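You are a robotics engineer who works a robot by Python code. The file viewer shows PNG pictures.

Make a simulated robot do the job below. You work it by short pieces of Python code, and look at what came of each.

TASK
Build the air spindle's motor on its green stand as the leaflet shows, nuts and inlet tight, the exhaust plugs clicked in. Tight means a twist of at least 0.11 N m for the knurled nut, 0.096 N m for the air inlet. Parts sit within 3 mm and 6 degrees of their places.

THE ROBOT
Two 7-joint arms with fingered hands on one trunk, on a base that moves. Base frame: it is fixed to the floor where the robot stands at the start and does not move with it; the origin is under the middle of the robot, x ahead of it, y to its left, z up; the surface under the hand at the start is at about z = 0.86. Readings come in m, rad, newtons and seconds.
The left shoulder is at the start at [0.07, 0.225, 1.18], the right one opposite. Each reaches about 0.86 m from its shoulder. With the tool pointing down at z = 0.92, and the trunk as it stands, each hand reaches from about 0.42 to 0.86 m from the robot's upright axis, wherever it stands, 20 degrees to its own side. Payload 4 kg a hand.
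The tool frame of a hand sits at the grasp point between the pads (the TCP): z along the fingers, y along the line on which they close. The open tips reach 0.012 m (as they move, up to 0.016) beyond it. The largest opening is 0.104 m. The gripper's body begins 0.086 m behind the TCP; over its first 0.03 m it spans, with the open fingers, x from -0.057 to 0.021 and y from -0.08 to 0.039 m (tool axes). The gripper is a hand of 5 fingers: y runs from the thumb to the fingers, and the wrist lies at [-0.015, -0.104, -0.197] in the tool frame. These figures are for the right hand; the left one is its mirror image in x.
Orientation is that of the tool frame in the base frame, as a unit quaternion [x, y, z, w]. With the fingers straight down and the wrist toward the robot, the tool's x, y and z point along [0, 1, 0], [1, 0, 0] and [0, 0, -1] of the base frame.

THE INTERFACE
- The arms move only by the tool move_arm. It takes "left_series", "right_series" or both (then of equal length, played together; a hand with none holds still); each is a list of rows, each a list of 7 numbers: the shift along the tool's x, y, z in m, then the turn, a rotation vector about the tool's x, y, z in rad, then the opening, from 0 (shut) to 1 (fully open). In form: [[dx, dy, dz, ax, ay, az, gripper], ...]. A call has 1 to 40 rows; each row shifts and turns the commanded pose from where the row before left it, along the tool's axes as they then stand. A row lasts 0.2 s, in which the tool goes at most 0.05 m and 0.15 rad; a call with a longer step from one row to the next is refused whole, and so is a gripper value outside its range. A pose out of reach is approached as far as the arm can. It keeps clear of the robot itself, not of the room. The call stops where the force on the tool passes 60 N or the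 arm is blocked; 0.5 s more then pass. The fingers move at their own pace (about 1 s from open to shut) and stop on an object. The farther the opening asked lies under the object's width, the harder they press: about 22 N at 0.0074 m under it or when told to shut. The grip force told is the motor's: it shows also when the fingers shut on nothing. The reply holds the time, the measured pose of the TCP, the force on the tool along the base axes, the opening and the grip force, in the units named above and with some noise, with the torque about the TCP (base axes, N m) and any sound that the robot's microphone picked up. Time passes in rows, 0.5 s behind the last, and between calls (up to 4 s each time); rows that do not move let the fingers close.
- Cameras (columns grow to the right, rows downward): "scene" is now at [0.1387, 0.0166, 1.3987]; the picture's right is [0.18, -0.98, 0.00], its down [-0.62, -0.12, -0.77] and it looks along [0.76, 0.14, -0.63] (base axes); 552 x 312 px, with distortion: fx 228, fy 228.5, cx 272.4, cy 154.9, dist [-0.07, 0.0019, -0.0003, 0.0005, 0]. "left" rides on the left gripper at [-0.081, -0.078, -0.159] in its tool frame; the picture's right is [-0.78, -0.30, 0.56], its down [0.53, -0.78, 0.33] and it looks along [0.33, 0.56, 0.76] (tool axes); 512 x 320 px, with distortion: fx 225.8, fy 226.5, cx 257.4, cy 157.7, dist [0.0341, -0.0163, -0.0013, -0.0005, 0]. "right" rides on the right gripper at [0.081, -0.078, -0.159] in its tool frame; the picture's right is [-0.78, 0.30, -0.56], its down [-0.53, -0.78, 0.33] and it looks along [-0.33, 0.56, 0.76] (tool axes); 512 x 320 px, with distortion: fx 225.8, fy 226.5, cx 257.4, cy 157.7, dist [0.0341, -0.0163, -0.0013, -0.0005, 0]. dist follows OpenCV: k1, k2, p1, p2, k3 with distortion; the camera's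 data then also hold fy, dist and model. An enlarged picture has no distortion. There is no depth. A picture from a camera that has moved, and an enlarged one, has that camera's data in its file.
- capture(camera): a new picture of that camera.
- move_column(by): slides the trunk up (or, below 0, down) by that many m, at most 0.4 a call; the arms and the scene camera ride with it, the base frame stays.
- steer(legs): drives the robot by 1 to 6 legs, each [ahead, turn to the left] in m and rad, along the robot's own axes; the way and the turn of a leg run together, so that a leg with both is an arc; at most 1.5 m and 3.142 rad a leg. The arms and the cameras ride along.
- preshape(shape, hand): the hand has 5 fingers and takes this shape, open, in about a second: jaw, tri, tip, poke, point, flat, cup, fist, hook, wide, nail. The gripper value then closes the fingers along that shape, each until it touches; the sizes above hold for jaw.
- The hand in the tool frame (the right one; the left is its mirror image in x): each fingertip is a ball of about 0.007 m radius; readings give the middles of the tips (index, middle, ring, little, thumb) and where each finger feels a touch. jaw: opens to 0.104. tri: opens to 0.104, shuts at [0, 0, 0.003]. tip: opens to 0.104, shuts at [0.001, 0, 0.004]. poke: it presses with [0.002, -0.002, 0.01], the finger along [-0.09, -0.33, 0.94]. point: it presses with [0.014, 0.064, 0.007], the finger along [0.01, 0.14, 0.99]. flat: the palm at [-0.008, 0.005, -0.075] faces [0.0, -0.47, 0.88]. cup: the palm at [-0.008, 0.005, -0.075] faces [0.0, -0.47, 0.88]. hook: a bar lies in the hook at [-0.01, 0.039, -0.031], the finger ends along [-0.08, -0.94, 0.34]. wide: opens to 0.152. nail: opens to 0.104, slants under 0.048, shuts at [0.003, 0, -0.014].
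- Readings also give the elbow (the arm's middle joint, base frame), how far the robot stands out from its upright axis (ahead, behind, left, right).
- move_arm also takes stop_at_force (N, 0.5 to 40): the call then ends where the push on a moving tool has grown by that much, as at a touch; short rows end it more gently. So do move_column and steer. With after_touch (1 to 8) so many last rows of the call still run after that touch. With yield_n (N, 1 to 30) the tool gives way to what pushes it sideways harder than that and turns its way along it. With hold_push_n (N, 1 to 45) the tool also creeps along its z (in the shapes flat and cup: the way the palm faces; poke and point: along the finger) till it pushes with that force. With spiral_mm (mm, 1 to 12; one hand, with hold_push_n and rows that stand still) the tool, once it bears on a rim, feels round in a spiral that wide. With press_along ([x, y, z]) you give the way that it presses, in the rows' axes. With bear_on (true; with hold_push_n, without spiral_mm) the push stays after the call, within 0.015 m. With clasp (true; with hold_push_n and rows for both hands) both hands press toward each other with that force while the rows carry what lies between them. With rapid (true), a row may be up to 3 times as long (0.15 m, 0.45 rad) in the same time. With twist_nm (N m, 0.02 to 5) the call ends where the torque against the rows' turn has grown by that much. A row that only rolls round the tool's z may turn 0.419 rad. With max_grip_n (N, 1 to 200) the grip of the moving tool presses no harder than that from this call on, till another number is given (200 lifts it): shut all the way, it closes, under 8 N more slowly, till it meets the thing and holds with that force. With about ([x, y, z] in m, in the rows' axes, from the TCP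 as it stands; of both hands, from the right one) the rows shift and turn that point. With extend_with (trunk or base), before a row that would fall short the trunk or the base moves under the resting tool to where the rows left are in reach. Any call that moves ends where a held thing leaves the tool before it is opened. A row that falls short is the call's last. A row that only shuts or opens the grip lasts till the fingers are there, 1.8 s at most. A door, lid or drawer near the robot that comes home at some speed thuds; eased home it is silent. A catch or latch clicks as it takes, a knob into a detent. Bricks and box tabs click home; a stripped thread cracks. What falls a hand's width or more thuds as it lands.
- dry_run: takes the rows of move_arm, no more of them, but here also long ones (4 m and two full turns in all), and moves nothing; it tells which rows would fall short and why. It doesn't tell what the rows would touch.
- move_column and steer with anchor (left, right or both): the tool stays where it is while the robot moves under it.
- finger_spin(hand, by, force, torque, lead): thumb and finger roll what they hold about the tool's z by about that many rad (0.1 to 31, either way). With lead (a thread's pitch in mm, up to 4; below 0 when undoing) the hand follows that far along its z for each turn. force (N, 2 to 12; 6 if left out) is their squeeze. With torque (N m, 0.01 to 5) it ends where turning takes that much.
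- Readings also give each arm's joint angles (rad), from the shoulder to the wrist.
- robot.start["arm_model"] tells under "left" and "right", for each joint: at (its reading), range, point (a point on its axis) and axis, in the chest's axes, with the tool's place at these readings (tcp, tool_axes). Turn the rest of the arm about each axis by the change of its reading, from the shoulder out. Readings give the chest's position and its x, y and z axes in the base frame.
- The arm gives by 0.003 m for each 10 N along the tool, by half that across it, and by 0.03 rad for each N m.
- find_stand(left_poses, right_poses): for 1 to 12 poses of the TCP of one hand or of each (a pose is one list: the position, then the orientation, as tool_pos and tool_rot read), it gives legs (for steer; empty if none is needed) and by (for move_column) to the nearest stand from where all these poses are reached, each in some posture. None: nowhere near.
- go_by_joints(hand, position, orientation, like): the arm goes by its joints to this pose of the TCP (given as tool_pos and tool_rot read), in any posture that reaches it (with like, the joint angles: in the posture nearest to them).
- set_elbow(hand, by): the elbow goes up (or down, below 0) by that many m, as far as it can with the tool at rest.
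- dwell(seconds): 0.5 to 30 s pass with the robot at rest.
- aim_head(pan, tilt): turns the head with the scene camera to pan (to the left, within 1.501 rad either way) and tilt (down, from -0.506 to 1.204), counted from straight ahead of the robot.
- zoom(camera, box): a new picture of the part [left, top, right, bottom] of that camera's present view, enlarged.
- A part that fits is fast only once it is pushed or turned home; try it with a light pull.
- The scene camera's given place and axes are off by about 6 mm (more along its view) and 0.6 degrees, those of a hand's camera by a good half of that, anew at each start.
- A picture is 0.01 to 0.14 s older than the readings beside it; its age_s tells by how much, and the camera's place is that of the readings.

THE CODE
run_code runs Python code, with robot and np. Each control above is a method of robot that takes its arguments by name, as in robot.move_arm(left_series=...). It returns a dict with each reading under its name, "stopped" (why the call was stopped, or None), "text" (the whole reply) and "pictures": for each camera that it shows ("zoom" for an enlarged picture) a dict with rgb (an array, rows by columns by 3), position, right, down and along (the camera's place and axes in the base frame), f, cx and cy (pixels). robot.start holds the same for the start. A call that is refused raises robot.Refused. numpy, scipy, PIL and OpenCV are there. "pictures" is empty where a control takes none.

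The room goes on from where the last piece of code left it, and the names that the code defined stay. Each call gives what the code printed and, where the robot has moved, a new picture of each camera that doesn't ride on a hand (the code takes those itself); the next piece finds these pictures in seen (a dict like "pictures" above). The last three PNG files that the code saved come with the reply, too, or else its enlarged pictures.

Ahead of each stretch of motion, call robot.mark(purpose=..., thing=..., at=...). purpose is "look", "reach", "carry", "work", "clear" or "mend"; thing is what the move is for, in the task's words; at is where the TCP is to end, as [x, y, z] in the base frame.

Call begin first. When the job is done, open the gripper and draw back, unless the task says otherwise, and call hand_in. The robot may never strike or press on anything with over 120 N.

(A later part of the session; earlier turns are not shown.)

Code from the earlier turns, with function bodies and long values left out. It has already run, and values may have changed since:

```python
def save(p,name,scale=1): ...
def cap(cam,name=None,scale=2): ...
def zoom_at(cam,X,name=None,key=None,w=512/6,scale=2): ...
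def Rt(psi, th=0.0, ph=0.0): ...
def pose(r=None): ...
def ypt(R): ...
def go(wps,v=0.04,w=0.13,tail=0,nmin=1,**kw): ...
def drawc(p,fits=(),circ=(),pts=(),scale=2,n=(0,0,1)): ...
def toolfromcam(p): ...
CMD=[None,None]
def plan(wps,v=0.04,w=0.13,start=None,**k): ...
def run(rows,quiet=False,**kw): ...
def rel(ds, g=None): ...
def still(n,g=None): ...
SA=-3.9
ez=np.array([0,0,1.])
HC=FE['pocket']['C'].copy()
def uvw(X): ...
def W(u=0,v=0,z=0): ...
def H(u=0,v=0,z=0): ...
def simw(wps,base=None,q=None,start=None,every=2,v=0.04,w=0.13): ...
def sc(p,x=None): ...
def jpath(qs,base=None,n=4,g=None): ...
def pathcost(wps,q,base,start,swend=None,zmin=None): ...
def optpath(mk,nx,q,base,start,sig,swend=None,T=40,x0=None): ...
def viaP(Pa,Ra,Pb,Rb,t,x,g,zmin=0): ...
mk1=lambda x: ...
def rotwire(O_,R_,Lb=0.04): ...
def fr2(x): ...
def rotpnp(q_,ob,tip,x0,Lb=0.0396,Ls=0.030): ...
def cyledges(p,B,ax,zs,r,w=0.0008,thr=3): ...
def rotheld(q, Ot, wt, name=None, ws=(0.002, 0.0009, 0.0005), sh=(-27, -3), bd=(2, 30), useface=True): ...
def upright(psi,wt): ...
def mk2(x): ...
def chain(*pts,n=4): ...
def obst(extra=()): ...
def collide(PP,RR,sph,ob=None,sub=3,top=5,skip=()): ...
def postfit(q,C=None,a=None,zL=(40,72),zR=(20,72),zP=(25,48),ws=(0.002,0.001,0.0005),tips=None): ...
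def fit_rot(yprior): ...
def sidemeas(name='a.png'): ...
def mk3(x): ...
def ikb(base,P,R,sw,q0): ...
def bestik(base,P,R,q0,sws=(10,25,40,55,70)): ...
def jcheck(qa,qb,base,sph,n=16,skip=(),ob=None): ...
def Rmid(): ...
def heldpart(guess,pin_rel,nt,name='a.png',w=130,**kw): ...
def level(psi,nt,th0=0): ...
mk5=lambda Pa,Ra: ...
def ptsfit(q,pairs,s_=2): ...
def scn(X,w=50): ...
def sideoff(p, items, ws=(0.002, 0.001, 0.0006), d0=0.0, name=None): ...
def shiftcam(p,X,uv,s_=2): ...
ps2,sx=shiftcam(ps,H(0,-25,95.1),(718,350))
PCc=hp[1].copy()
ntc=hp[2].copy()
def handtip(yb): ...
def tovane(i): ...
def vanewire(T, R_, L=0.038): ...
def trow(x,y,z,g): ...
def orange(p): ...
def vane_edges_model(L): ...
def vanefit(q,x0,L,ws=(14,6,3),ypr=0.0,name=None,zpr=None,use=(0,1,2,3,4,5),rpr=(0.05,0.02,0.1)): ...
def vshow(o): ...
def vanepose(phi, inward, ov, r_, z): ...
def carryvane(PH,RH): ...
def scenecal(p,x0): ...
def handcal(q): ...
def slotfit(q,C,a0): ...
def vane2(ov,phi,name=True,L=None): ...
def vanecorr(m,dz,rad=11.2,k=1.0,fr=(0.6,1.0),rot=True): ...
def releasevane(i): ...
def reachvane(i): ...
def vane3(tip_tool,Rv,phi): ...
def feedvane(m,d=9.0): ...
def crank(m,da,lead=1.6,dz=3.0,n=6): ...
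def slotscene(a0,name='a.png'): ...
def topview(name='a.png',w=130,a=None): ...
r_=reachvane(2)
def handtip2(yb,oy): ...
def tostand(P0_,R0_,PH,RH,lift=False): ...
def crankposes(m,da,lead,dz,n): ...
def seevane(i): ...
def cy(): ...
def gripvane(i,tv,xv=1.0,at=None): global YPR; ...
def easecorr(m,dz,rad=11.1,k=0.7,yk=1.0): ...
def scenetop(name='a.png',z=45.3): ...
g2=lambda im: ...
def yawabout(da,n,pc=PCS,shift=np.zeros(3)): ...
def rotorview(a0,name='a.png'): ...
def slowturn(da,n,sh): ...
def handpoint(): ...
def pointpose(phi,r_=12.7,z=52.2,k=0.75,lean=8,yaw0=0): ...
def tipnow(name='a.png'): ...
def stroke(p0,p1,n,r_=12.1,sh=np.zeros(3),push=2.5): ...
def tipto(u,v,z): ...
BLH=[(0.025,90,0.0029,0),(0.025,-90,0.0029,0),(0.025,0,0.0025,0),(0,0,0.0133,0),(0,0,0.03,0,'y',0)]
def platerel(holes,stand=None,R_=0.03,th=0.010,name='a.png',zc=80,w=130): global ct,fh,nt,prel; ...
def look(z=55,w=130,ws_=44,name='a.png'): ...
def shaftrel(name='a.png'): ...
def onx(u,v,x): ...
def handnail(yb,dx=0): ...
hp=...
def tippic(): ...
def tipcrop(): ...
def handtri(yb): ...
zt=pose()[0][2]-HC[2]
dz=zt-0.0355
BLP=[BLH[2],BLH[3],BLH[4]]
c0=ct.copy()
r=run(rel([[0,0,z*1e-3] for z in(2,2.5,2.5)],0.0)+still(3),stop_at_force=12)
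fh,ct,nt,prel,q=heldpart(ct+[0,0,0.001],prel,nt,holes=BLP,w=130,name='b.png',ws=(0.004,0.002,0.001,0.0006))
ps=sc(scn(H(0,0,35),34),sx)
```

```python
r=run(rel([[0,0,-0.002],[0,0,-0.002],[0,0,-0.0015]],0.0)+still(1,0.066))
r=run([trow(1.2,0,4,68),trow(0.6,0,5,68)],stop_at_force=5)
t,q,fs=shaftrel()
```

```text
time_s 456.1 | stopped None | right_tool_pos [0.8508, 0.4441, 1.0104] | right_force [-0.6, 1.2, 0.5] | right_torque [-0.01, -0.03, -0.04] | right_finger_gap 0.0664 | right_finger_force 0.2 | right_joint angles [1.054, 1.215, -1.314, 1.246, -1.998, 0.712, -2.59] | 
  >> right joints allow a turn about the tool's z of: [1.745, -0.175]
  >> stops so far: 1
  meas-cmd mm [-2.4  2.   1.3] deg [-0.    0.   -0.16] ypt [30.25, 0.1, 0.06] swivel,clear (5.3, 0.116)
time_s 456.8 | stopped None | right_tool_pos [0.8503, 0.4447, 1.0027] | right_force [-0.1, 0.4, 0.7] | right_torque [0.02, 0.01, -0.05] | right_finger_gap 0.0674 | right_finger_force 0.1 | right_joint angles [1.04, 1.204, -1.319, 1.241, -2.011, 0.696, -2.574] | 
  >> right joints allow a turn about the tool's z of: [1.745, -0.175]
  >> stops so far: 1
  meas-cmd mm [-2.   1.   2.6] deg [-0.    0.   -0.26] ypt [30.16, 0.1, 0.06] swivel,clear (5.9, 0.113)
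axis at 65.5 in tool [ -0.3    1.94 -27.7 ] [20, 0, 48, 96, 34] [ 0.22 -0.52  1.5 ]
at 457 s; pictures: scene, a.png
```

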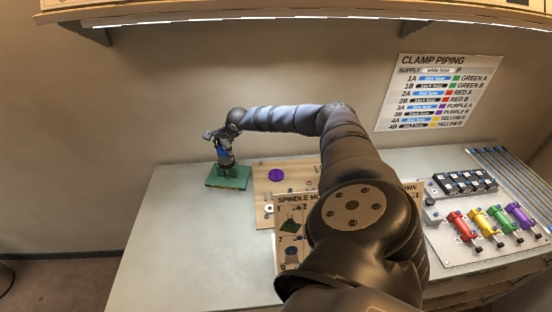

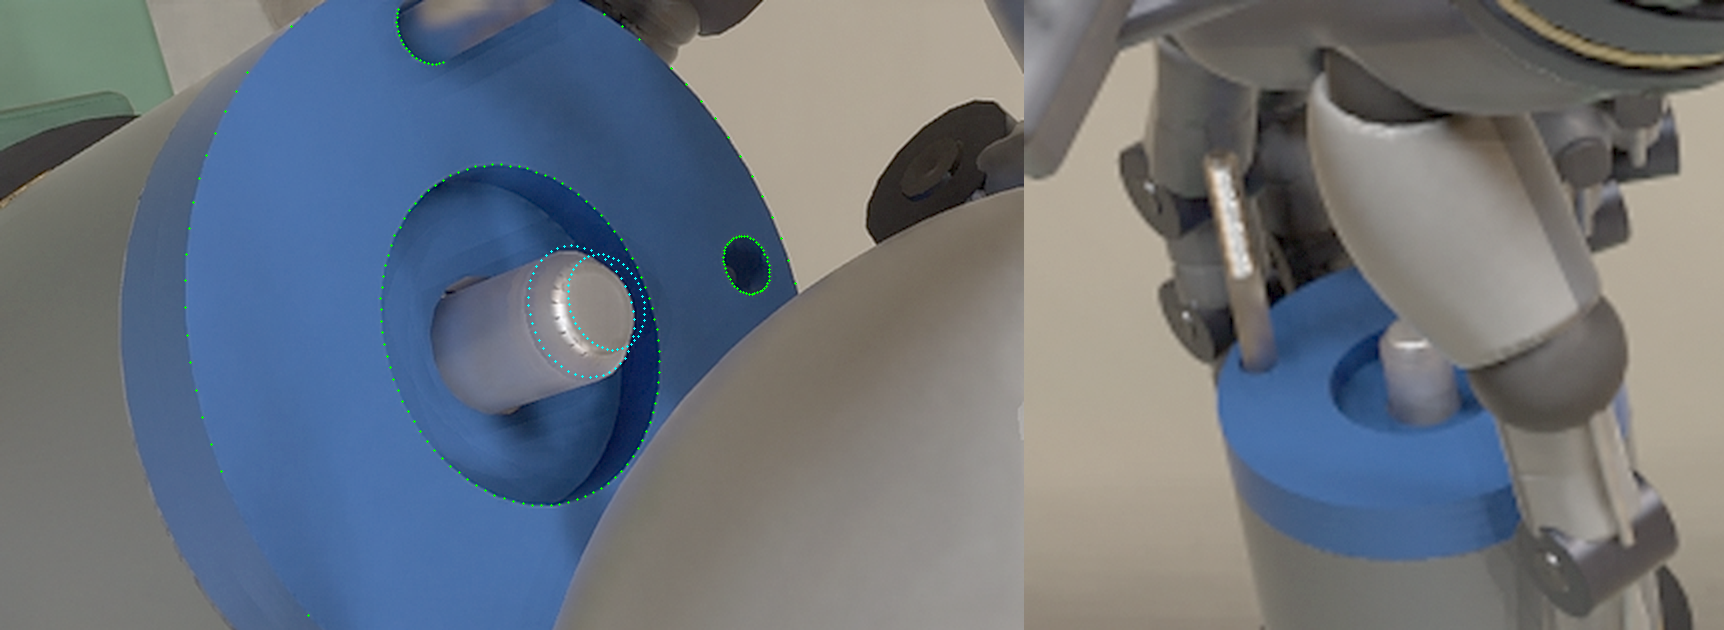

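```python
r=run([trow(-0.2,0.8,3,68),trow(0,0,2,68)],stop_at_force=5)
r=run(still(1,0.0)+still(2,0.0),max_grip_n=28); print(r['right_fingertips'])
ct=np.array([0.0005,0.0005,0.0]); ct[2]=(pose()[0][2]-HC[2])-0.0553; nt=np.array([0,0,-1.]); prel=SA-ypt(pose()[1])[0]
fh,ct,nt,prel,q=heldpart(ct,prel,nt,holes=BLP,w=130,name=None,ws=(0.004,0.002,0.001,0.0006)); c0=ct.copy()
```

```text
time_s 457.7 | stopped None | right_tool_pos [0.8505, 0.4448, 0.9976] | right_force [-0.1, 0.2, -0.1] | right_torque [-0.01, 0.02, -0.01] | right_finger_gap 0.0674 | right_finger_force 0.0 | right_joint angles [1.035, 1.197, -1.321, 1.225, -2.009, 0.686, -2.58] | 
  >> right joints allow a turn about the tool's z of: [1.745, -0.175]
  >> stops so far: 1
  meas-cmd mm [-2.6  0.9  2.5] deg [-0.    0.   -0.16] ypt [30.25, 0.1, 0.06] swivel,clear (6.1, 0.111)
time_s 459.6 | stopped None | right_tool_pos [0.8501, 0.4431, 0.999] | right_force [0.7, -2.7, 2.8] | right_torque [0.02, -0.12, -0.05] | right_finger_gap 0.044 | right_finger_force 22.3 | right_joint angles [1.035, 1.199, -1.321, 1.227, -2.014, 0.684, -2.574] | 
  >> right_mean force: [0.26, -0.84, 0.57]
  >> right_touch: [[0.0076, 0.029, 0.0042], [-0.0063, 0.0296, 0.0096], -, -, [0.0002, -0.029, 0.0023]]
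  >> right joints allow a turn about the tool's z of: [1.745, -0.175]
  >> stops so far: 1
  meas-cmd mm [-3.  -0.8  3.9] deg [-0.01 -0.26 -0.16] ypt [30.25, -0.04, -0.16] swivel,clear (6.1, 0.112)
[[0.0079, 0.0302, 0.004], [-0.0094, 0.0308, 0.0039], [-0.0253, -0.0054, -0.0631], [-0.0361, -0.0078, -0.0691], [0.0003, -0.0307, 0.0026]]
centre in tool mm [  1.75   1.11 -20.97] n in tool [-0.0025  0.0018 -1.    ] n world [ 0.0004 -0.0022  1.    ] pin rel -47.8 [48, 96, 52]
at 460 s; pictures: scene, 1431_zoom.png
```

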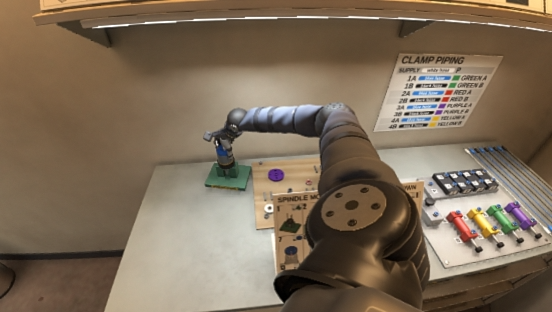

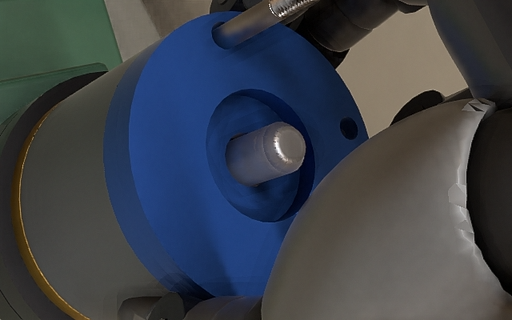

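```python
CMD[0]=CMD[0]*0.5+pose()[0]*0.5
r=run(rel([pose()[1]@np.array([0.0005,0,0])+ez*0.002]+[[0,0,z*1e-3] for z in(3,3,3,3)],0.0)+still(3),stop_at_force=12); print(r['right_fingertips'])
fh,ct,nt,prel,q=heldpart(ct+[0,0,0.003],prel,nt,holes=BLP,w=130,name=None,ws=(0.006,0.003,0.001,0.0006)); print((ct-c0)*1e3, uvw(fh['C']-HC)*1e3)
ps=sc(scn(H(0,0,35),34),sx); save({'rgb':g2(drawc(ps))},'a.png')
```

```text
time_s 461.4 | stopped None | right_tool_pos [0.8521, 0.4442, 1.0078] | right_force [2.6, -3.6, -5.3] | right_torque [0.0, -0.05, -0.09] | right_finger_gap 0.0405 | right_finger_force 22.0 | right_joint angles [1.051, 1.208, -1.314, 1.244, -2.009, 0.716, -2.58] | 
  >> right_mean force: [2.33, -2.98, -5.34]
  >> right_touch: [[0.0086, 0.0287, 0.0031], [-0.0043, 0.0286, 0.0108], -, -, [-0.0007, -0.0286, 0.0034]]
  >> right joints allow a turn about the tool's z of: [1.745, -0.175]
  >> stops so far: 1
  meas-cmd mm [ 2.3  0.7 -5.2] deg [-0.44  0.38 -0.1 ] ypt [30.15, -0.23, 0.4] swivel,clear (5.3, 0.116)
[[0.0084, 0.0286, 0.0042], [-0.0092, 0.0293, 0.005], [-0.0264, -0.0032, -0.0656], [-0.0367, -0.0053, -0.0712], [-0.0007, -0.031, 0.0027]]
centre in tool mm [  1.82   0.59 -13.47] n in tool [-0.003   0.0032 -1.    ] n world [0.0056 0.0064 1.    ] pin rel -48.19 [48, 96, 47]
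[ 0.0692 -0.5244  7.4996] [-0.0411  0.5793 56.4326]
at 461 s; pictures: scene, a.png
```

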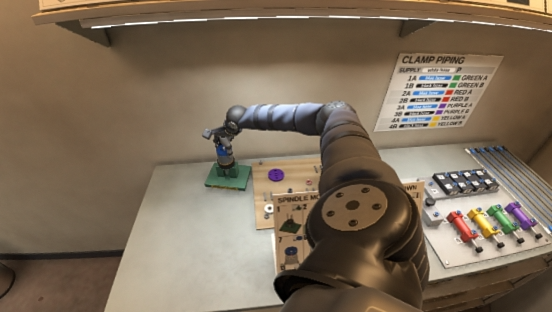

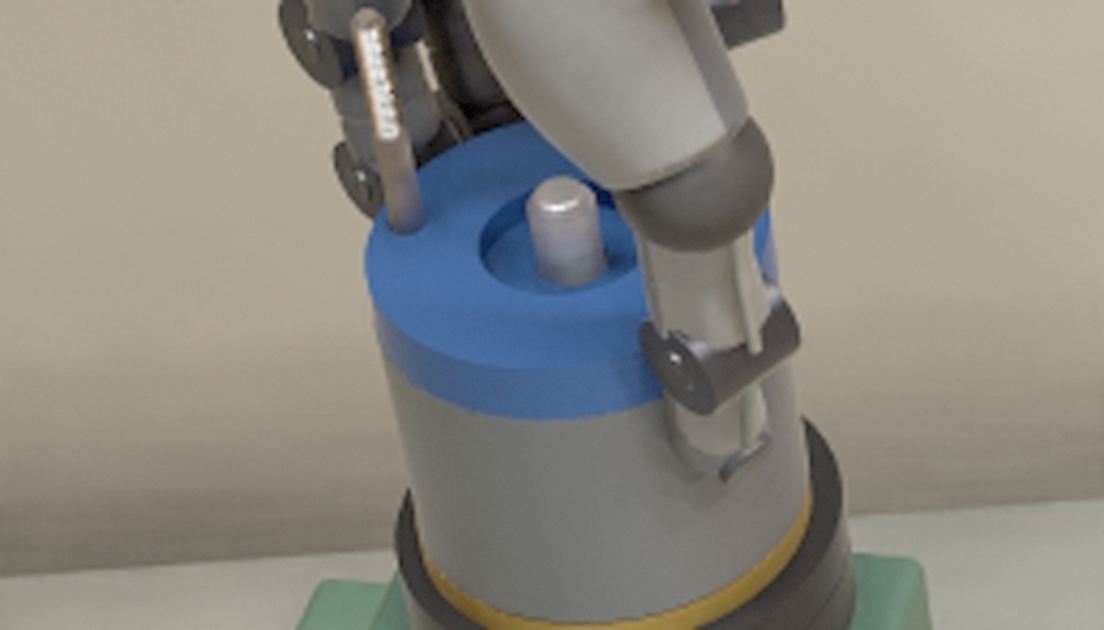

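```python
print(PCc*1e3,ntc,hp[1]*1e3,hp[2])
```

```text
.227   -794.5243  -749.4451  -704.7657  -660.3124  -615.9534
  -571.5979  -527.1986  -482.7556  -438.3085  -393.9428  -349.7948  -306.0163  -262.8036  -220.3728  -178.9585  -138.8042  -100.1467   -63.2205 -1028.2297
  -995.3443 -1964.6893 -1936.3545 -1910.3575 -1886.6731 -1865.2195 -1845.874   -828.4838  -812.8543  -798.7921  -786.1074  -774.6115   235.8377   245.3456
   253.9653   261.6905   268.4524   274.1287   278.5388   281.4584   282.6246   281.7592   278.5709  -727.2214  -735.885  -1747.6499 -1762.7136 -1781.2347
 -1803.3097 -1828.9726 -1858.2029  -890.9139  -926.9495  -966.0835 -1008.0006 -1052.3091   -98.504   -145.9818  -194.0097  -241.7122  -288.0762  -331.9063
   628.1476   593.6173   566.1955   547.7391   540.228   1545.7567  1566.4833  2604.5839  2662.2004  2741.3878  2844.0314  2971.7972  3126.05    3307.8141
  3517.702   3755.8804  3022.0273  2315.3292  2634.4698  1977.6411  1342.5664  -273.4342  -873.4124 -3460.6899 -5038.8043 -5611.4103 -6182.1871 -6754.7633
 -7332.6107 -7918.9895 -6516.868  -6128.8789 -5757.2656 -5403.8593 -5070.0822 -3756.9211 -2464.999  -2194.5477  -945.496   -717.4787  -509.9332  -322.1122
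  -153.1994 -1002.3326  -868.678   -751.4905  -650.153   -564.2545  -493.5904  -438.2162  -398.4832  -375.0217  -368.763   -380.9299  -413.0248  -466.779
  -544.1214  -647.1082 -1777.8749 -2938.5369 -3131.1371 -4357.5279 -4619.3048 -4917.7169 -4253.5905 -3627.2529 -3038.4853 -1486.5042    30.0771  1513.2358
  2965.4959  4389.8895  5789.8713  7169.2282  9531.9757 10882.2314 13224.1164 14561.6092 16898.4563 18238.0657 19583.4346 18937.0834 17301.0385 14676.8152
 12065.4284  8467.4562  5883.0926  3312.2203   754.4893 -1790.5528 -3323.4269 -4844.5928 -5354.3999 -5853.0407 -4340.4942  -816.5185  1719.331   3267.7058
  4829.4099  5405.3482  5996.4812  5603.7529  4228.0066  3869.9469  3530.0662  3208.5906  3905.448   4620.2353  6352.2138  5100.2937  6863.071   6638.8321
  6425.6165  4221.2574  3023.4346  2829.7718  1637.867   1445.4146   250.2329    50.3766  -155.856   -369.823   -592.5296  -824.5879   -66.2044  1682.8051
  3422.9953  4155.2519  5880.7586  5600.916   6317.283   7031.525   6745.3068  7460.256   7177.8768  6899.5146  5626.2816  5359.044   5098.3724  3844.569
  3597.6361  3357.3192  3123.1081  2894.2918  2670.0045  2449.2621  2231.0095  2014.1854  1797.7636   580.7974   362.4678   142.1177   -80.732   -306.3558
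   465.1748   233.9941  1000.4292  1764.9773  2528.2887  2291.1168  3054.3255  3818.8102  5585.5081  6355.3521  7129.2534  6908.0819  6692.651   6483.7063
  5281.9367  3087.9752  2902.3842  2725.6878  2558.3603  2400.8381  3253.5354  3116.8352  2991.0856  2876.6227  2773.7404  2682.7029  2603.7366  2537.0149
  2482.668   2440.7694  2411.3339  1394.3074  1389.5777   396.9634   416.2203   447.0314   489.0125   541.7146  1604.6278  1677.1608  1758.6663  1848.4399
  1945.7093  1049.6562  1159.4035  1274.0281   392.5869   514.1077   637.6132   762.121   -113.3232    10.3389   132.2193   251.4845   367.359    479.1378
  -413.7993  -311.9937  -215.8959  -125.8796   -42.2341  -965.1653  -894.8038  -831.2024  -774.3533  -724.1686  -680.5039  -643.154    388.1392   413.6968
   433.881    449.1125   459.8465   466.5951  -530.093   -529.6299  -531.4031  -534.7781  -539.1089   456.2451   451.9102  1448.4801  1446.5003  1446.4633
  1448.7814  2453.7906  2461.7388  2472.7661  2486.9445  2504.2306  1524.504   1547.5761   573.2073  -398.8777  -368.9897  -337.4432  -304.548    729.3994
   764.1427  1799.4523  1835.126   1871.0115  1906.9729  1942.921   1978.7757  2014.4796  2049.9852  2085.2555  2120.2609  1154.9714  1189.3687   223.4432
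   257.2007   290.6629   323.8599   356.8486  1389.7034  1422.5089  1455.3509  1488.3089  1521.4531  1554.8143  1588.3895  1622.1035  1655.8228  1689.3367
  1722.3576  1754.4958   785.2964   814.2247   840.6918   864.0616   883.6896  -101.0764   -90.8466   -86.1765   -87.5289   -95.2709  -109.6275  -130.6833
   841.6529   807.6334   767.6904   722.4227   672.5993   619.1386   563.08     505.5712   447.8246   391.115    336.7124   285.8691  -760.2294  -800.4849
  -833.9284  -859.7534  -877.3302  -886.2275] [ 0.633   0.6325  0.6317  0.6309  0.6309  1.6324  1.6363  2.6437  2.6559  2.6742  2.6998  2.7343  2.7791  2.8354  2.9045  2.9878  3.0861  4.2005  4.3316
  4.4799  4.6457  4.8291  4.0299  3.2477  2.4818  0.7315 -0.0043  0.2732 -0.4373 -0.1372 -0.8279 -0.5109 -1.1877 -0.8596 -1.528  -2.194  -2.8587 -2.523
 -3.1876 -2.853  -2.5196 -2.1876 -1.8571 -1.528  -1.2002 -0.8735 -0.5476 -1.2222 -0.8971 -0.5721 -1.247  -0.9217 -0.5962 -1.2703 -0.9443 -0.6183 -1.2922
 -0.9664 -1.641  -1.316  -1.9917 -1.6681 -2.3453 -2.0233 -1.7022 -2.382  -2.0627 -1.7444 -1.4274 -1.1118 -0.798  -0.4866 -0.1781  0.1269  0.4274  0.7227
  0.0116 -0.7067 -1.4332 -2.169  -2.9149 -2.6718 -2.4402 -2.2208 -2.014  -1.8198 -1.6383 -1.4695 -1.3129 -1.1683 -0.0349  0.0878  0.2005  0.304   0.3992
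 -0.5133 -0.4327 -1.3581 -1.2888 -1.2242 -1.1637 -1.1065 -1.0523 -1.0004 -0.9506 -0.9022 -0.8551 -0.8089 -0.7634 -0.7183 -0.6734 -0.6287 -0.5841 -0.5394
 -0.4947 -0.4501 -0.4056 -0.3614 -0.3176 -0.2743 -0.2319 -0.1905 -0.1504 -0.1118 -0.0749 -1.0399 -1.007  -1.9763 -1.9479 -1.9217 -1.8979 -1.8762 -1.8567
 -0.839  -0.8231 -0.8088 -0.7958 -0.784   0.2267  0.2365  0.2453  0.2533  0.2602  0.266   0.2706  0.2736  0.2748  0.2741  0.2709 -0.7348 -0.7433 -1.7549
 -1.7698 -1.7881 -1.8098 -1.8351 -1.8639 -0.896  -0.9315 -0.9699 -1.0111 -1.0545 -0.0999 -0.1464 -0.1935 -0.2403 -0.2857 -0.3286  0.6322  0.5985  0.5717
  0.5537  0.5465  1.5522  1.5729  2.6106  2.6677  2.746   2.8474  2.9737  3.1261  3.3058  3.5132  3.7487  3.0119  2.3021  2.618   1.9577  1.3193 -0.3001
 -0.9034 -2.4937 -4.0747 -4.6498 -5.2227 -5.797  -6.3761 -6.9632 -6.5613 -6.1731 -5.8007 -5.446  -5.1106 -3.7954 -2.5011 -2.228  -0.9762 -0.7453 -0.5348
 -0.3441 -0.1724 -1.0188 -0.8827 -0.7632 -0.6598 -0.572  -0.4997 -0.4429 -0.4019 -0.3772 -0.3698 -0.3809 -0.4118 -0.4642 -0.54   -0.6411 -1.7698 -2.9279
 -3.1176 -4.3405 -4.5984 -4.8923 -4.2233 -3.5915 -2.9969 -1.4386 -0.9153  0.5748  2.0342  3.4658  5.8731  7.2596  8.6293  9.9862 12.3344 13.6777 16.0198
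 17.364  18.7133 18.0703 16.4368 14.8144 11.2042  8.6067  6.0222  3.4507  1.8918 -0.6548 -2.1896 -3.713  -4.2252 -4.7264 -3.2166 -0.6953  1.8378  3.3834
  4.9424  5.5157  6.1043  5.709   4.3308  3.9704  3.6281  3.3044  3.999   4.7116  5.4414  5.1874  5.9482  5.7221  5.5071  4.3011  3.1018  2.9069  1.7139
  1.5206  0.3248  0.1245 -0.0818 -0.2957 -0.518  -0.7495  0.0097  1.7596  2.5009  3.2343  4.961   4.6823  5.3998  6.1151  5.8298  6.5455  6.2636  5.9856
  5.7125  5.4451  5.184   3.9296  3.6819  3.4406  3.2052  2.9752  2.7496  2.5275  2.3079  2.0898  1.8722  0.6542  0.4349  0.2138 -0.0096 -0.2356  0.5357
  0.3045  1.071   1.8359  2.5996  2.3629  3.1267  3.8917  4.659   5.4294  6.2038  5.983   5.7679  5.5591  4.3574  3.1632  2.9773  2.8002  2.6322  2.4738
  3.3255  3.1877  3.0607  2.9448  2.8404  2.7477  2.6671  2.5986  2.5424  2.4986  2.4673  1.4484  1.4417  0.4472  0.4645  0.4934  0.5336  0.5844  1.6455
  1.7163  1.796   1.8841  1.9797  1.082   1.1902  1.3033  0.4203  0.5404  0.6625  0.7856 -0.0912  0.0312  0.1519  0.27    0.3847  0.4955 -0.3984 -0.2975
 -0.2023 -0.113  -0.03   -0.9535 -0.8837 -0.8205 -0.764  -0.714  -0.6705 -0.6333  0.398   0.4237  0.444   0.4595  0.4705  0.4776 -0.5186 -0.5177 -0.5189
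 -0.5218 -0.5255  0.4704  0.4667  1.4639  1.4626  1.4631  1.4661  2.4717  2.4802  2.4918  2.5065  2.5243  1.5451  1.5687  0.5949 -0.3767 -0.3462 -0.3142
 -0.2807  0.7538  0.7891  1.8249  1.8611  1.8976  1.9341  1.9705  2.0068  2.043   2.0789  2.1146  2.15    1.185   1.2197  0.254   0.288   0.3217  0.355
  0.3881  1.4211  1.454   1.4869  1.5198  1.553   1.5863  1.6198  1.6535  1.6871  1.7206  1.7535  1.7855  0.8162  0.845   0.8714  0.8947  0.9142 -0.0706
 -0.0604 -0.0558 -0.0571 -0.0648 -0.0791 -0.1001  0.8723  0.8384  0.7986  0.7535  0.7038  0.6505  0.5947  0.5374  0.4798  0.4233  0.3691  0.3184 -0.7275
 -0.7676 -0.8009 -0.8267 -0.8442 -0.853 ]
at 461 s; pictures: none, as the robot has not moved
```

```python
print(np.round(PCc*1e3,2),np.round(ntc,3))
print([(k,np.round(v,3).tolist()) for k,v in r_.items() if k in('right_force','right_finger_gap')] if isinstance(r_,dict) else type(r_))
```

```text
[ 0.22 -0.08 -7.48] [ 0.107 -0.004 -0.994]
[('right_force', [-0.5, -0.1, 0.0]), ('right_finger_gap', 0.013)]
at 461 s; pictures: none, as the robot has not moved
```

```python
CMD[0]=CMD[0]-ez*0.0
r=run(rel([[0,0,-0.003]],0.0)+still(1,0.066))
r=run([trow(0,0,5,68),trow(0,0,6,68),trow(0,0,3,68)],stop_at_force=5)
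t,q,fs=shaftrel()
```

```text
time_s 463.0 | stopped None | right_tool_pos [0.852, 0.4476, 1.009] | right_force [0.6, 0.0, -0.3] | right_torque [-0.01, 0.04, 0.0] | right_finger_gap 0.0672 | right_finger_force 0.1 | right_joint angles [1.051, 1.206, -1.312, 1.241, -2.004, 0.71, -2.585] | 
  >> right joints allow a turn about the tool's z of: [1.745, -0.175]
  >> stops so far: 1
  meas-cmd mm [2.2 4.1 4.2] deg [-0.24  0.27  0.16] ypt [30.41, -0.11, 0.2] swivel,clear (5.2, 0.114)
time_s 464.0 | stopped None | right_tool_pos [0.8498, 0.4452, 0.9941] | right_force [0.5, 0.1, 0.1] | right_torque [-0.04, 0.01, 0.01] | right_finger_gap 0.0687 | right_finger_force 0.0 | right_joint angles [1.026, 1.192, -1.319, 1.22, -2.012, 0.679, -2.578] | 
  >> right joints allow a turn about the tool's z of: [1.745, -0.175]
  >> stops so far: 1
  meas-cmd mm [-2.2 -2.4 -0.9] deg [0. 0. 0.] ypt [30.41, -0.11, 0.2] swivel,clear (6.3, 0.109)
axis at 65.5 in tool [ -0.1    0.92 -36.04] [14, 0, 35, 74, 36] [-1.29  1.61 -0.65]
at 464 s; pictures: scene, a.png
```

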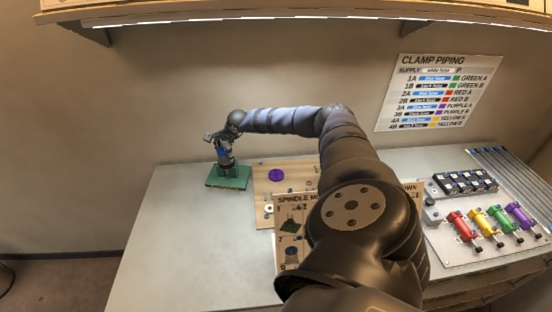

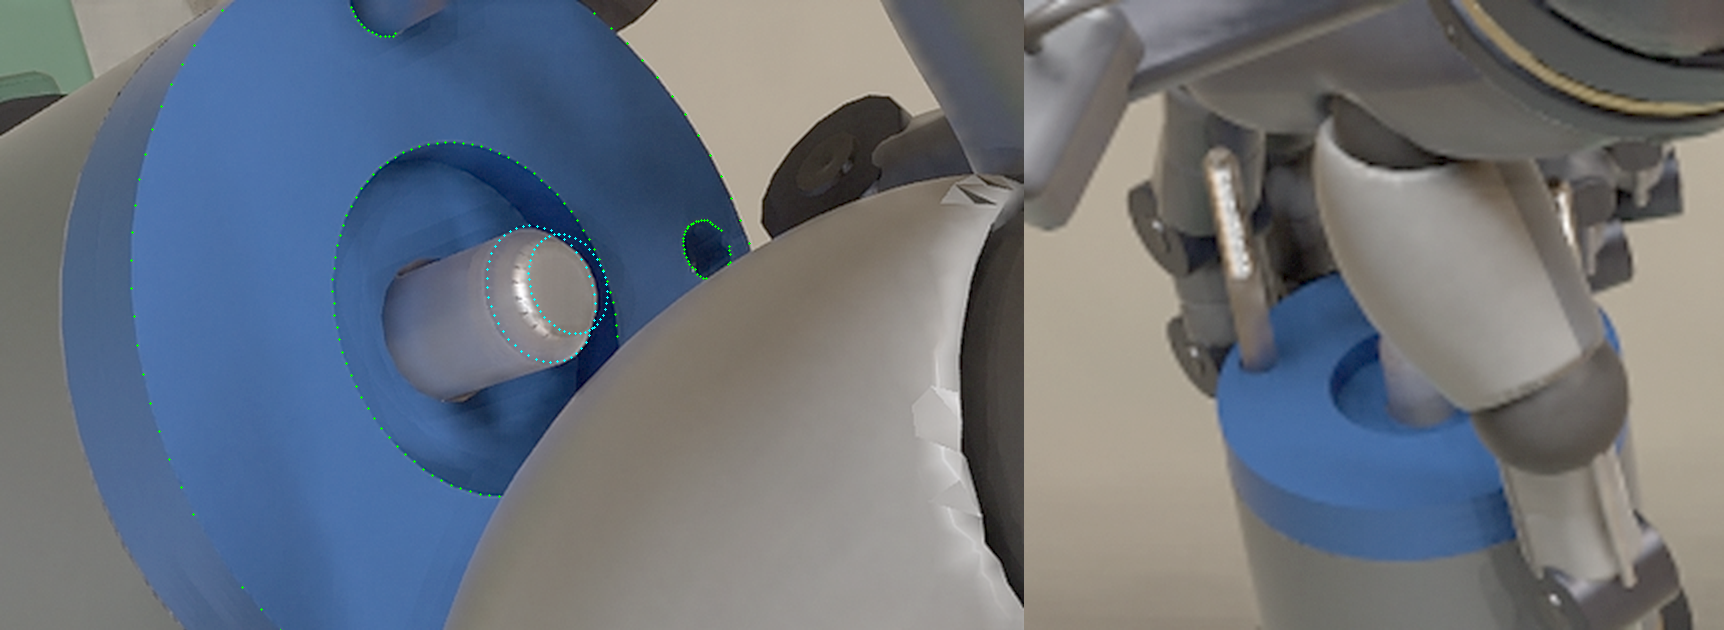

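```python
r=run(still(1,0.0)+still(2,0.0),max_grip_n=12); print(r['right_fingertips'])
ct=np.array([0.0,0.0008,0.0]); ct[2]=(pose()[0][2]-HC[2])-0.0553; nt=np.array([0,0,-1.]); prel=SA-ypt(pose()[1])[0]
fh,ct,nt,prel,q=heldpart(ct,prel,nt,holes=BLP,w=130,name=None,ws=(0.004,0.002,0.001,0.0006)); c0=ct.copy()
r=run(rel([[0,0,z*1e-3] for z in(1,1,1.5,1.5,1.5,1.5)],0.0)+still(3),yield_n=1.0); print(r['right_fingertips'])
fh,ct,nt,prel,q=heldpart(ct+[0,0,0.002],prel,nt,holes=BLP,w=130,name=None,ws=(0.005,0.003,0.001,0.0006)); print((ct-c0)*1e3, uvw(fh['C']-HC)*1e3)
ps=sc(scn(H(0,0,35),34),sx); save({'rgb':g2(drawc(ps))},'a.png')
```

```text
time_s 465.5 | stopped None | right_tool_pos [0.85, 0.4452, 0.9942] | right_force [0.6, 0.5, -0.1] | right_torque [0.01, -0.03, 0.01] | right_finger_gap 0.052 | right_finger_force 11.5 | right_joint angles [1.026, 1.192, -1.319, 1.22, -2.012, 0.679, -2.578] | 
  >> right_mean force: [-0.05, -0.07, -0.08]
  >> right_touch: [[0.008, 0.0284, 0.0036], [-0.0085, 0.0273, 0.0042], -, -, [-0.0003, -0.0301, 0.0031]]
  >> right joints allow a turn about the tool's z of: [1.745, -0.175]
  >> stops so far: 1
  meas-cmd mm [-2.  -2.4 -0.8] deg [0. 0. 0.] ypt [30.41, -0.11, 0.2] swivel,clear (6.3, 0.109)
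[[0.0084, 0.0328, 0.0033], [-0.0097, 0.0323, 0.0032], [-0.0245, -0.0073, -0.0593], [-0.0368, -0.0063, -0.066], [-0.0005, -0.0356, 0.0029]]
centre in tool mm [ -0.05   0.89 -25.7 ] n in tool [-0.0018 -0.0033 -1.    ] n world [-0.0005 -0.0018  1.    ] pin rel -48.49 [35, 75, 51]
time_s 467.4 | stopped None | right_tool_pos [0.8517, 0.4447, 0.9996] | right_force [0.2, -0.9, -1.4] | right_torque [0.05, -0.06, 0.01] | right_finger_gap 0.0462 | right_finger_force 12.2 | right_joint angles [1.035, 1.201, -1.314, 1.23, -2.007, 0.691, -2.585] | 
  >> right_mean force: [1.27, -1.1, -1.1]
  >> right_touch: [[0.008, 0.0291, 0.0041], [-0.0055, 0.028, 0.0094], -, -, [-0.0002, -0.0296, 0.0035]]
  >> right joints allow a turn about the tool's z of: [1.745, -0.175]
  >> stops so far: 1
  meas-cmd mm [-0.3 -2.9 -3.4] deg [ 0.1  -0.06  0.  ] ypt [30.41, -0.06, 0.1] swivel,clear (5.8, 0.111)
[[0.0084, 0.0302, 0.0046], [-0.0094, 0.0296, 0.0029], [-0.0263, -0.0044, -0.065], [-0.0369, -0.0042, -0.07], [-0.0001, -0.0321, 0.0029]]
centre in tool mm [  1.5    0.33 -18.83] n in tool [-0.002 -0.    -1.   ] n world [ 0.0011 -0.0013  1.    ] pin rel -52.03 [10, 96, 50]
[ 1.5477 -0.5602  6.8737] [-1.0879  0.7523 55.9309]
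at 467 s; pictures: scene, a.png
```

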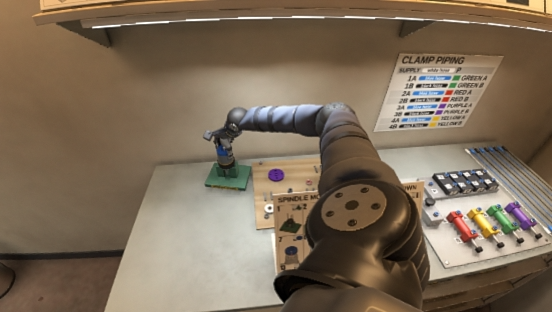

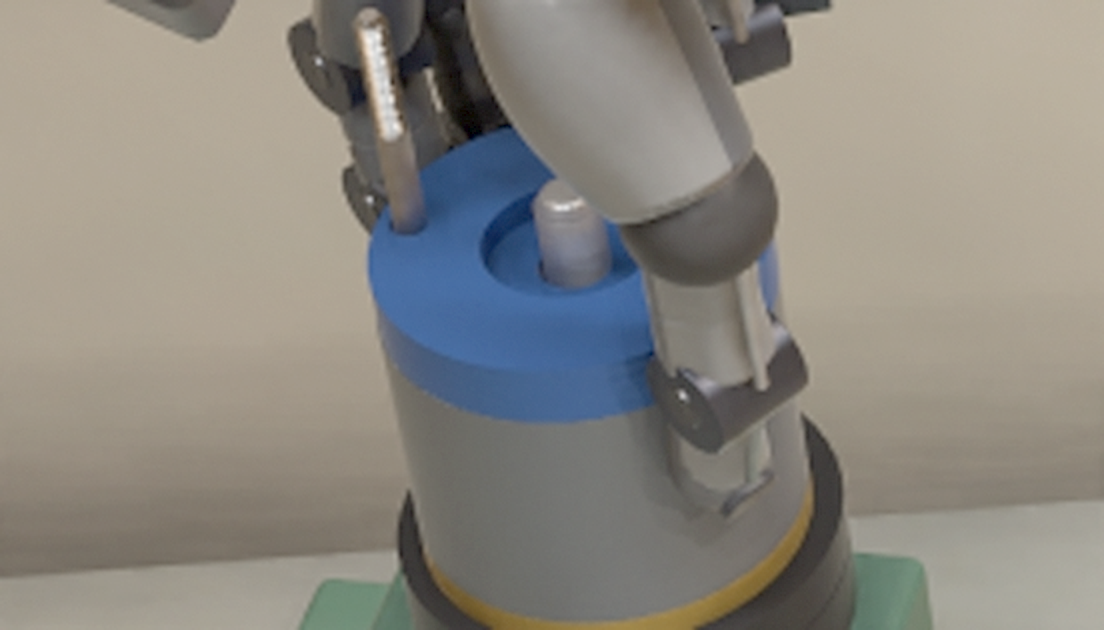

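```python
import inspect
p=cap('right','a.png',2)
q=zoom_at('right',H(0,0,40),'b.png',w=200,scale=2)
q=zoom_at('scene',H(0,0,40),'c.png',w=92,scale=2)
```

```text
at 467 s; pictures: a.png, b.png, c.png
```

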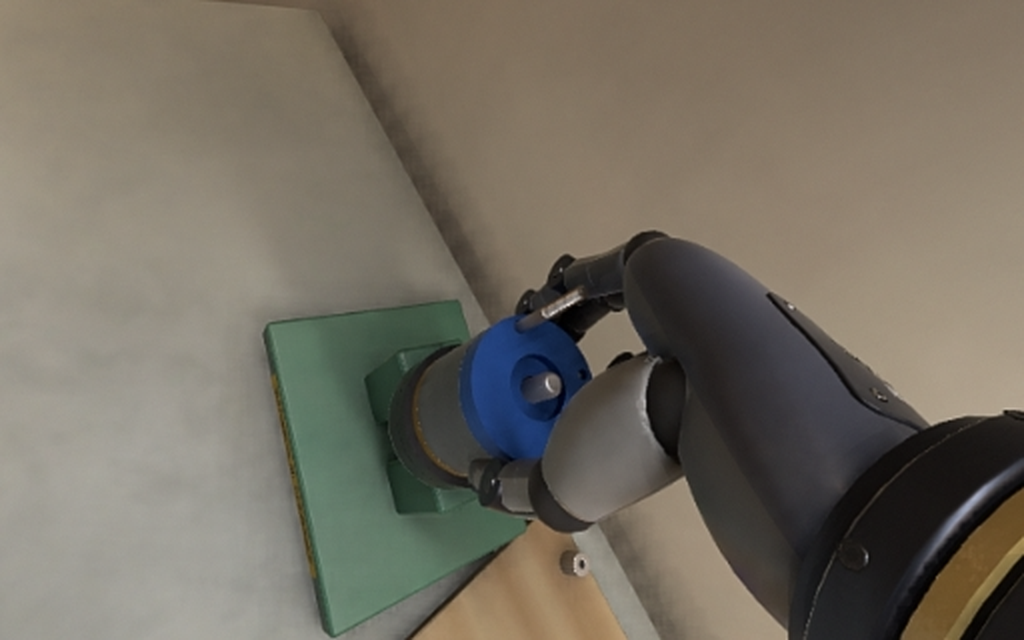

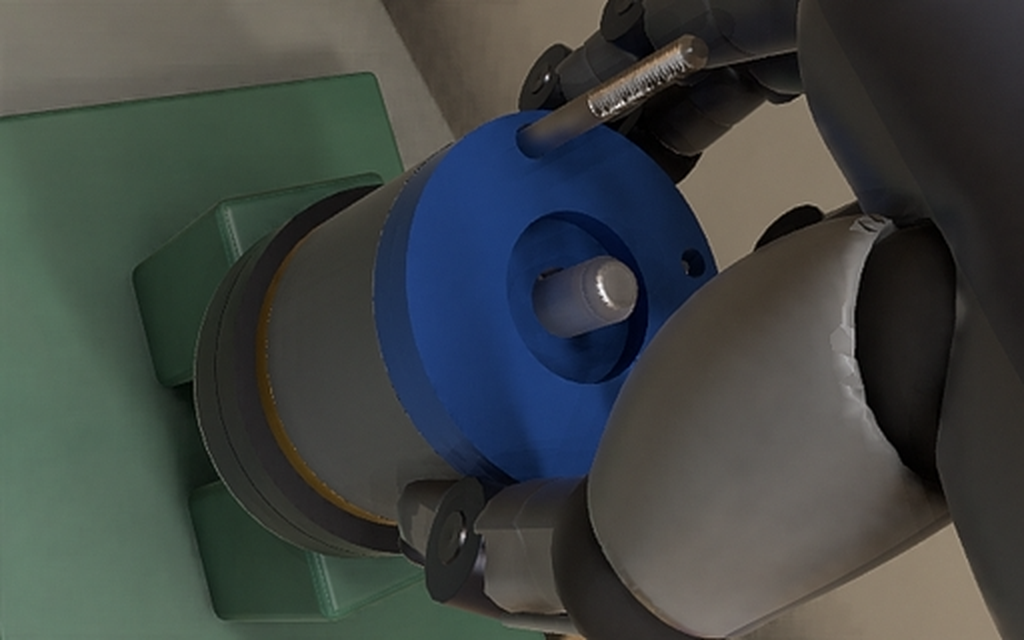

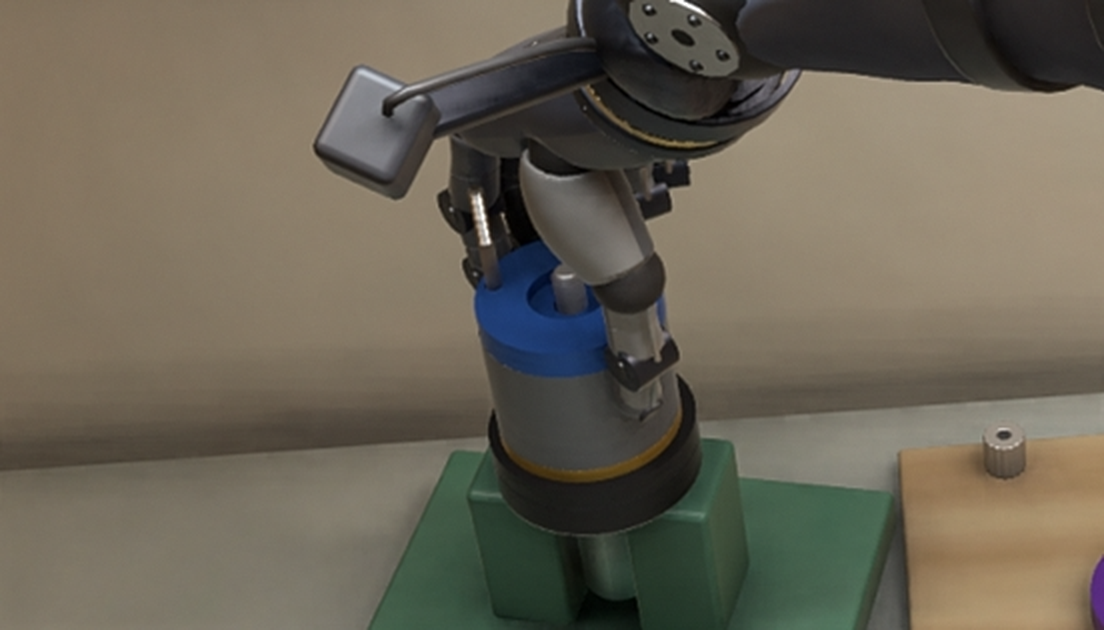

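```python
PCc=np.array([0.22,-0.08,-7.48])*1e-3
Rg=Rt(SA-58,6,0); Pg=H(0.3,0.7,45.3)-Rg@PCc
P0,R0=CMD[0].copy(),CMD[1].copy()
wps=[(P0+W(0,0,1),R0,0.076),(H(1,1,60),Rt(SA+46,0,0),0.076),(H(1,1,76),Rt(SA+25,1,0),0.076),(H(0.5,1,78),Rt(SA-25,4,0),0.076),(Pg+W(0,0,25),Rg,0.076),(Pg+W(0,0,2),Rg,0.076)]
rows,PP,RR=plan(wps,0.03,0.13)
print(len(rows)); print(collide(PP,RR,handtri(45)))
oo=simw(wps)
```

```text
17
[('housing', np.float64(0.4), 1, [0.0, -46.0, 3.0]), ('rodR', np.float64(4.9), 16, [-27.0, 20.0, -39.0]), ('rodL', np.float64(13.5), 1, [10.0, 37.0, -70.0]), ('pin', np.float64(19.5), 1, [-27.0, 14.0, -39.0]), ('wall', np.float64(54.5), 5, [-9.0, 59.0, -38.0])]
0 [0.852 0.445 1.021]   q [ 1.07  1.22 -1.3   1.27 -2.03  0.75 -2.54] sw 4 clr 0.117 err 0.0000 elbow [0.57 0.16 1.3 ]
2 [0.852 0.445 1.038]   q [ 1.1   1.21 -1.29  1.33 -2.2   0.91 -2.2 ] sw 2 clr 0.120 err 0.0000 elbow [0.57 0.16 1.3 ]
4 [0.852 0.445 1.04 ]   q [ 1.11  1.17 -1.29  1.34 -2.31  1.08 -1.92] sw 1 clr 0.117 err 0.0000 elbow [0.57 0.17 1.29]
6 [0.852 0.445 1.041]   q [ 1.12  1.11 -1.28  1.32 -2.38  1.24 -1.68] sw -1 clr 0.113 err 0.0000 elbow [0.58 0.19 1.29]
8 [0.851 0.445 1.042]   q [ 1.14  1.04 -1.27  1.25 -2.41  1.39 -1.48] sw -3 clr 0.108 err 0.0000 elbow [0.58 0.21 1.28]
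10 [0.851 0.445 1.042]   q [ 1.16  0.97 -1.26  1.16 -2.42  1.53 -1.31] sw -6 clr 0.104 err 0.0000 elbow [0.58 0.24 1.28]
12 [0.851 0.445 1.04 ]   q [ 1.18  0.88 -1.24  1.02 -2.42  1.64 -1.15] sw -8 clr 0.099 err 0.0000 elbow [0.58 0.27 1.27]
14 [0.852 0.445 1.033]   q [ 1.2   0.77 -1.22  0.83 -2.42  1.72 -1.01] sw -10 clr 0.093 err 0.0000 elbow [0.58 0.3  1.27]
16 [0.852 0.445 1.004]   q [ 1.18  0.68 -1.22  0.66 -2.42  1.68 -0.95] sw -11 clr 0.082 err 0.0000 elbow [0.57 0.33 1.26]
at 467 s; pictures: none, as the robot has not moved
```

```python
robot.mark(purpose='mend',thing='cylinder',at=[float(x) for x in Pg])
run([trow(0,0,0,77)])
wps=[(H(1,1,60),Rt(SA+46,0,0),0.077),(H(1,1,76),Rt(SA+25,1,0),0.077),(H(0.5,1,78),Rt(SA-25,4,0),0.077),(Pg+W(0,0,28),Rg,0.077)]
r=go(wps,0.03,0.13,stop_at_force=None) if False else go(wps,0.03,0.13)
t,q,fs=shaftrel()
Pq,Rq=toolfromcam(q)
print('pad centre offset from axis',(uvw(Pq+Rq@PCc-fs['C'])*1e3).round(2),ypt(Rq),fs['pin'])
```

```text
time_s 468.9 | stopped None | right_tool_pos [0.8507, 0.4447, 1.0015] | right_force [-0.5, 0.0, -0.8] | right_torque [0.0, 0.0, 0.0] | right_finger_gap 0.077 | right_finger_force 0.1 | right_joint angles [1.037, 1.201, -1.312, 1.229, -2.004, 0.695, -2.587] | 
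  >> right_mean force: [0.02, -0.34, -0.71]
  >> right joints allow a turn about the tool's z of: [1.745, -0.175]
  >> stops so far: 1
  meas-cmd mm [-1.3 -2.9  1.9] deg [0. 0. 0.] ypt [30.41, -0.11, 0.2] swivel,clear (5.7, 0.112)
time_s 472.5 | stopped None | right_tool_pos [0.8509, 0.4409, 1.0337] | right_force [0.2, -0.3, 0.1] | right_torque [-0.01, -0.02, -0.02] | right_finger_gap 0.077 | right_finger_force 0.0 | right_joint angles [1.203, 0.738, -1.203, 0.757, -2.419, 1.745, -0.949] | 
  >> right joints allow a turn about the tool's z of: [0.175, -2.094]
  >> stops so far: 1
  meas-cmd mm [-0.7 -3.8  3.9] deg [0.16 0.01 0.06] ypt [-75.5, 6.03, 0.16] swivel,clear (-11.7, 0.093)
axis at 65.5 in tool [-0.46 -4.11  3.21] [9, 33, 28, 72, 56] [-1.34  1.04  0.34]
pad centre offset from axis [ 1.8  -3.69 76.18] (np.float64(-75.45), np.float64(5.97), np.float64(0.26)) -18.024666692013138
at 472 s; pictures: scene, a.png
```

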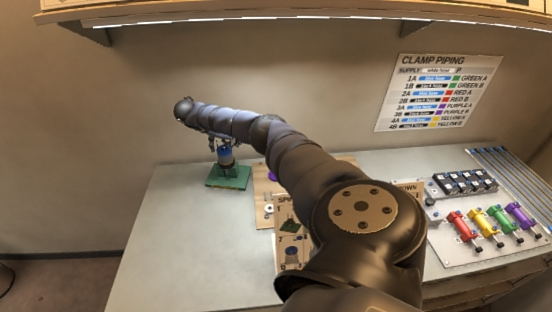

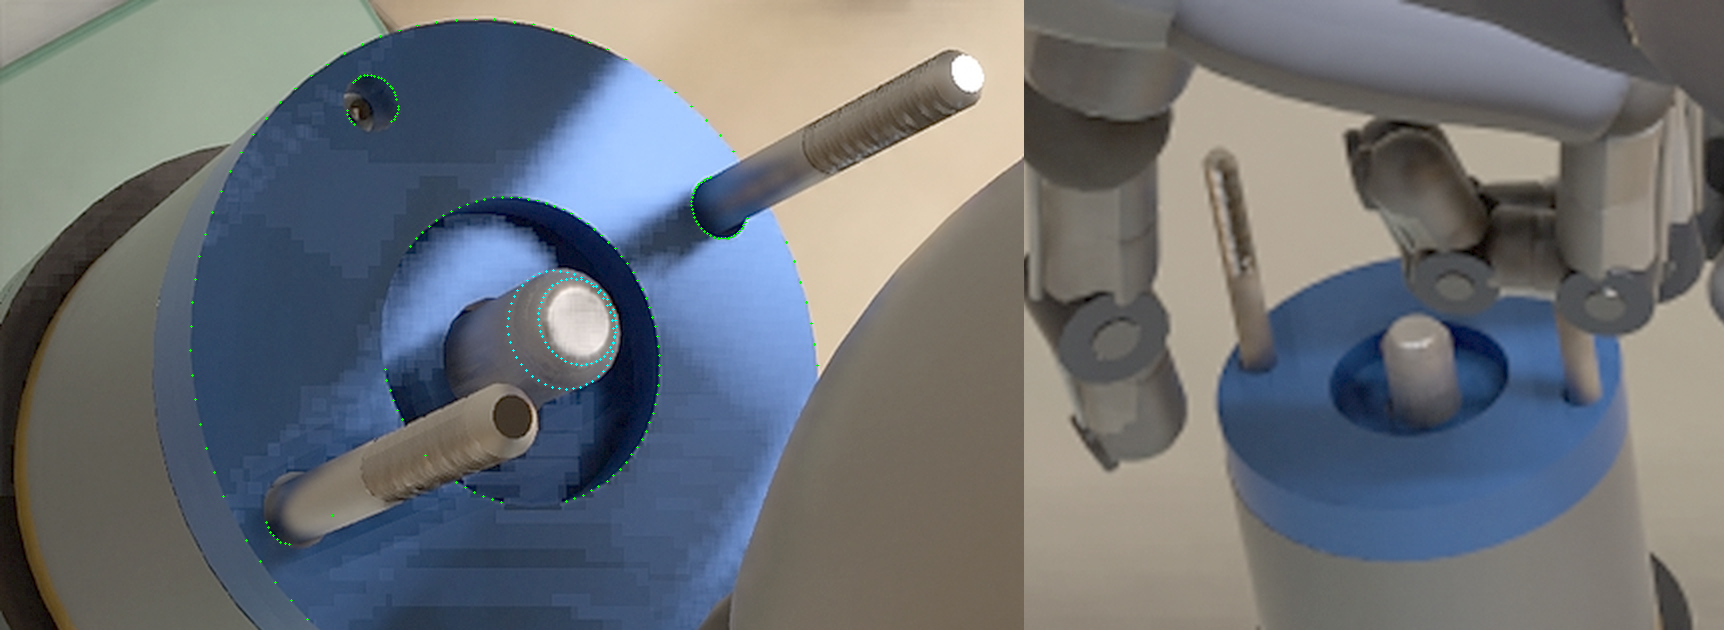

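```python
print(CMD[0],pose()[0])
Pt=CMD[0]+W(-1.8,3.69,-30.6)
r=go([(CMD[0]+W(-1.8,3.69,-12),CMD[1],0.077),(Pt,CMD[1],0.077)],0.012,0.1,stop_at_force=5)
t,q,fs=shaftrel()
Pq,Rq=toolfromcam(q)
print('pad centre offset from axis',(uvw(Pq+Rq@PCc-fs['C'])*1e3).round(2),ypt(Rq),fs['pin'])
```

```text
[0.8509 0.4409 1.0337] [0.8509 0.4409 1.0337]
time_s 474.2 | stopped None | right_tool_pos [0.8507, 0.4462, 1.0008] | right_force [-0.3, -0.5, -0.1] | right_torque [-0.03, 0.0, -0.01] | right_finger_gap 0.077 | right_finger_force 0.0 | right_joint angles [1.175, 0.679, -1.216, 0.653, -2.423, 1.669, -0.951] | 
  >> right joints allow a turn about the tool's z of: [0.175, -1.92]
  >> stops so far: 1
  meas-cmd mm [ 0.4  1.2 -2.3] deg [0.09 0.12 0.13] ypt [-75.37, 5.93, 0.28] swivel,clear (-10.9, 0.082)
axis at 65.5 in tool [  1.16   0.83 -28.04] [13, 33, 32, 68, 33] [ 0.34  0.9  -0.26]
pad centre offset from axis [ 0.47  1.48 44.96] (np.float64(-75.25), np.float64(5.91), np.float64(0.25)) -18.00653060077697
at 474 s; pictures: scene, a.png
```

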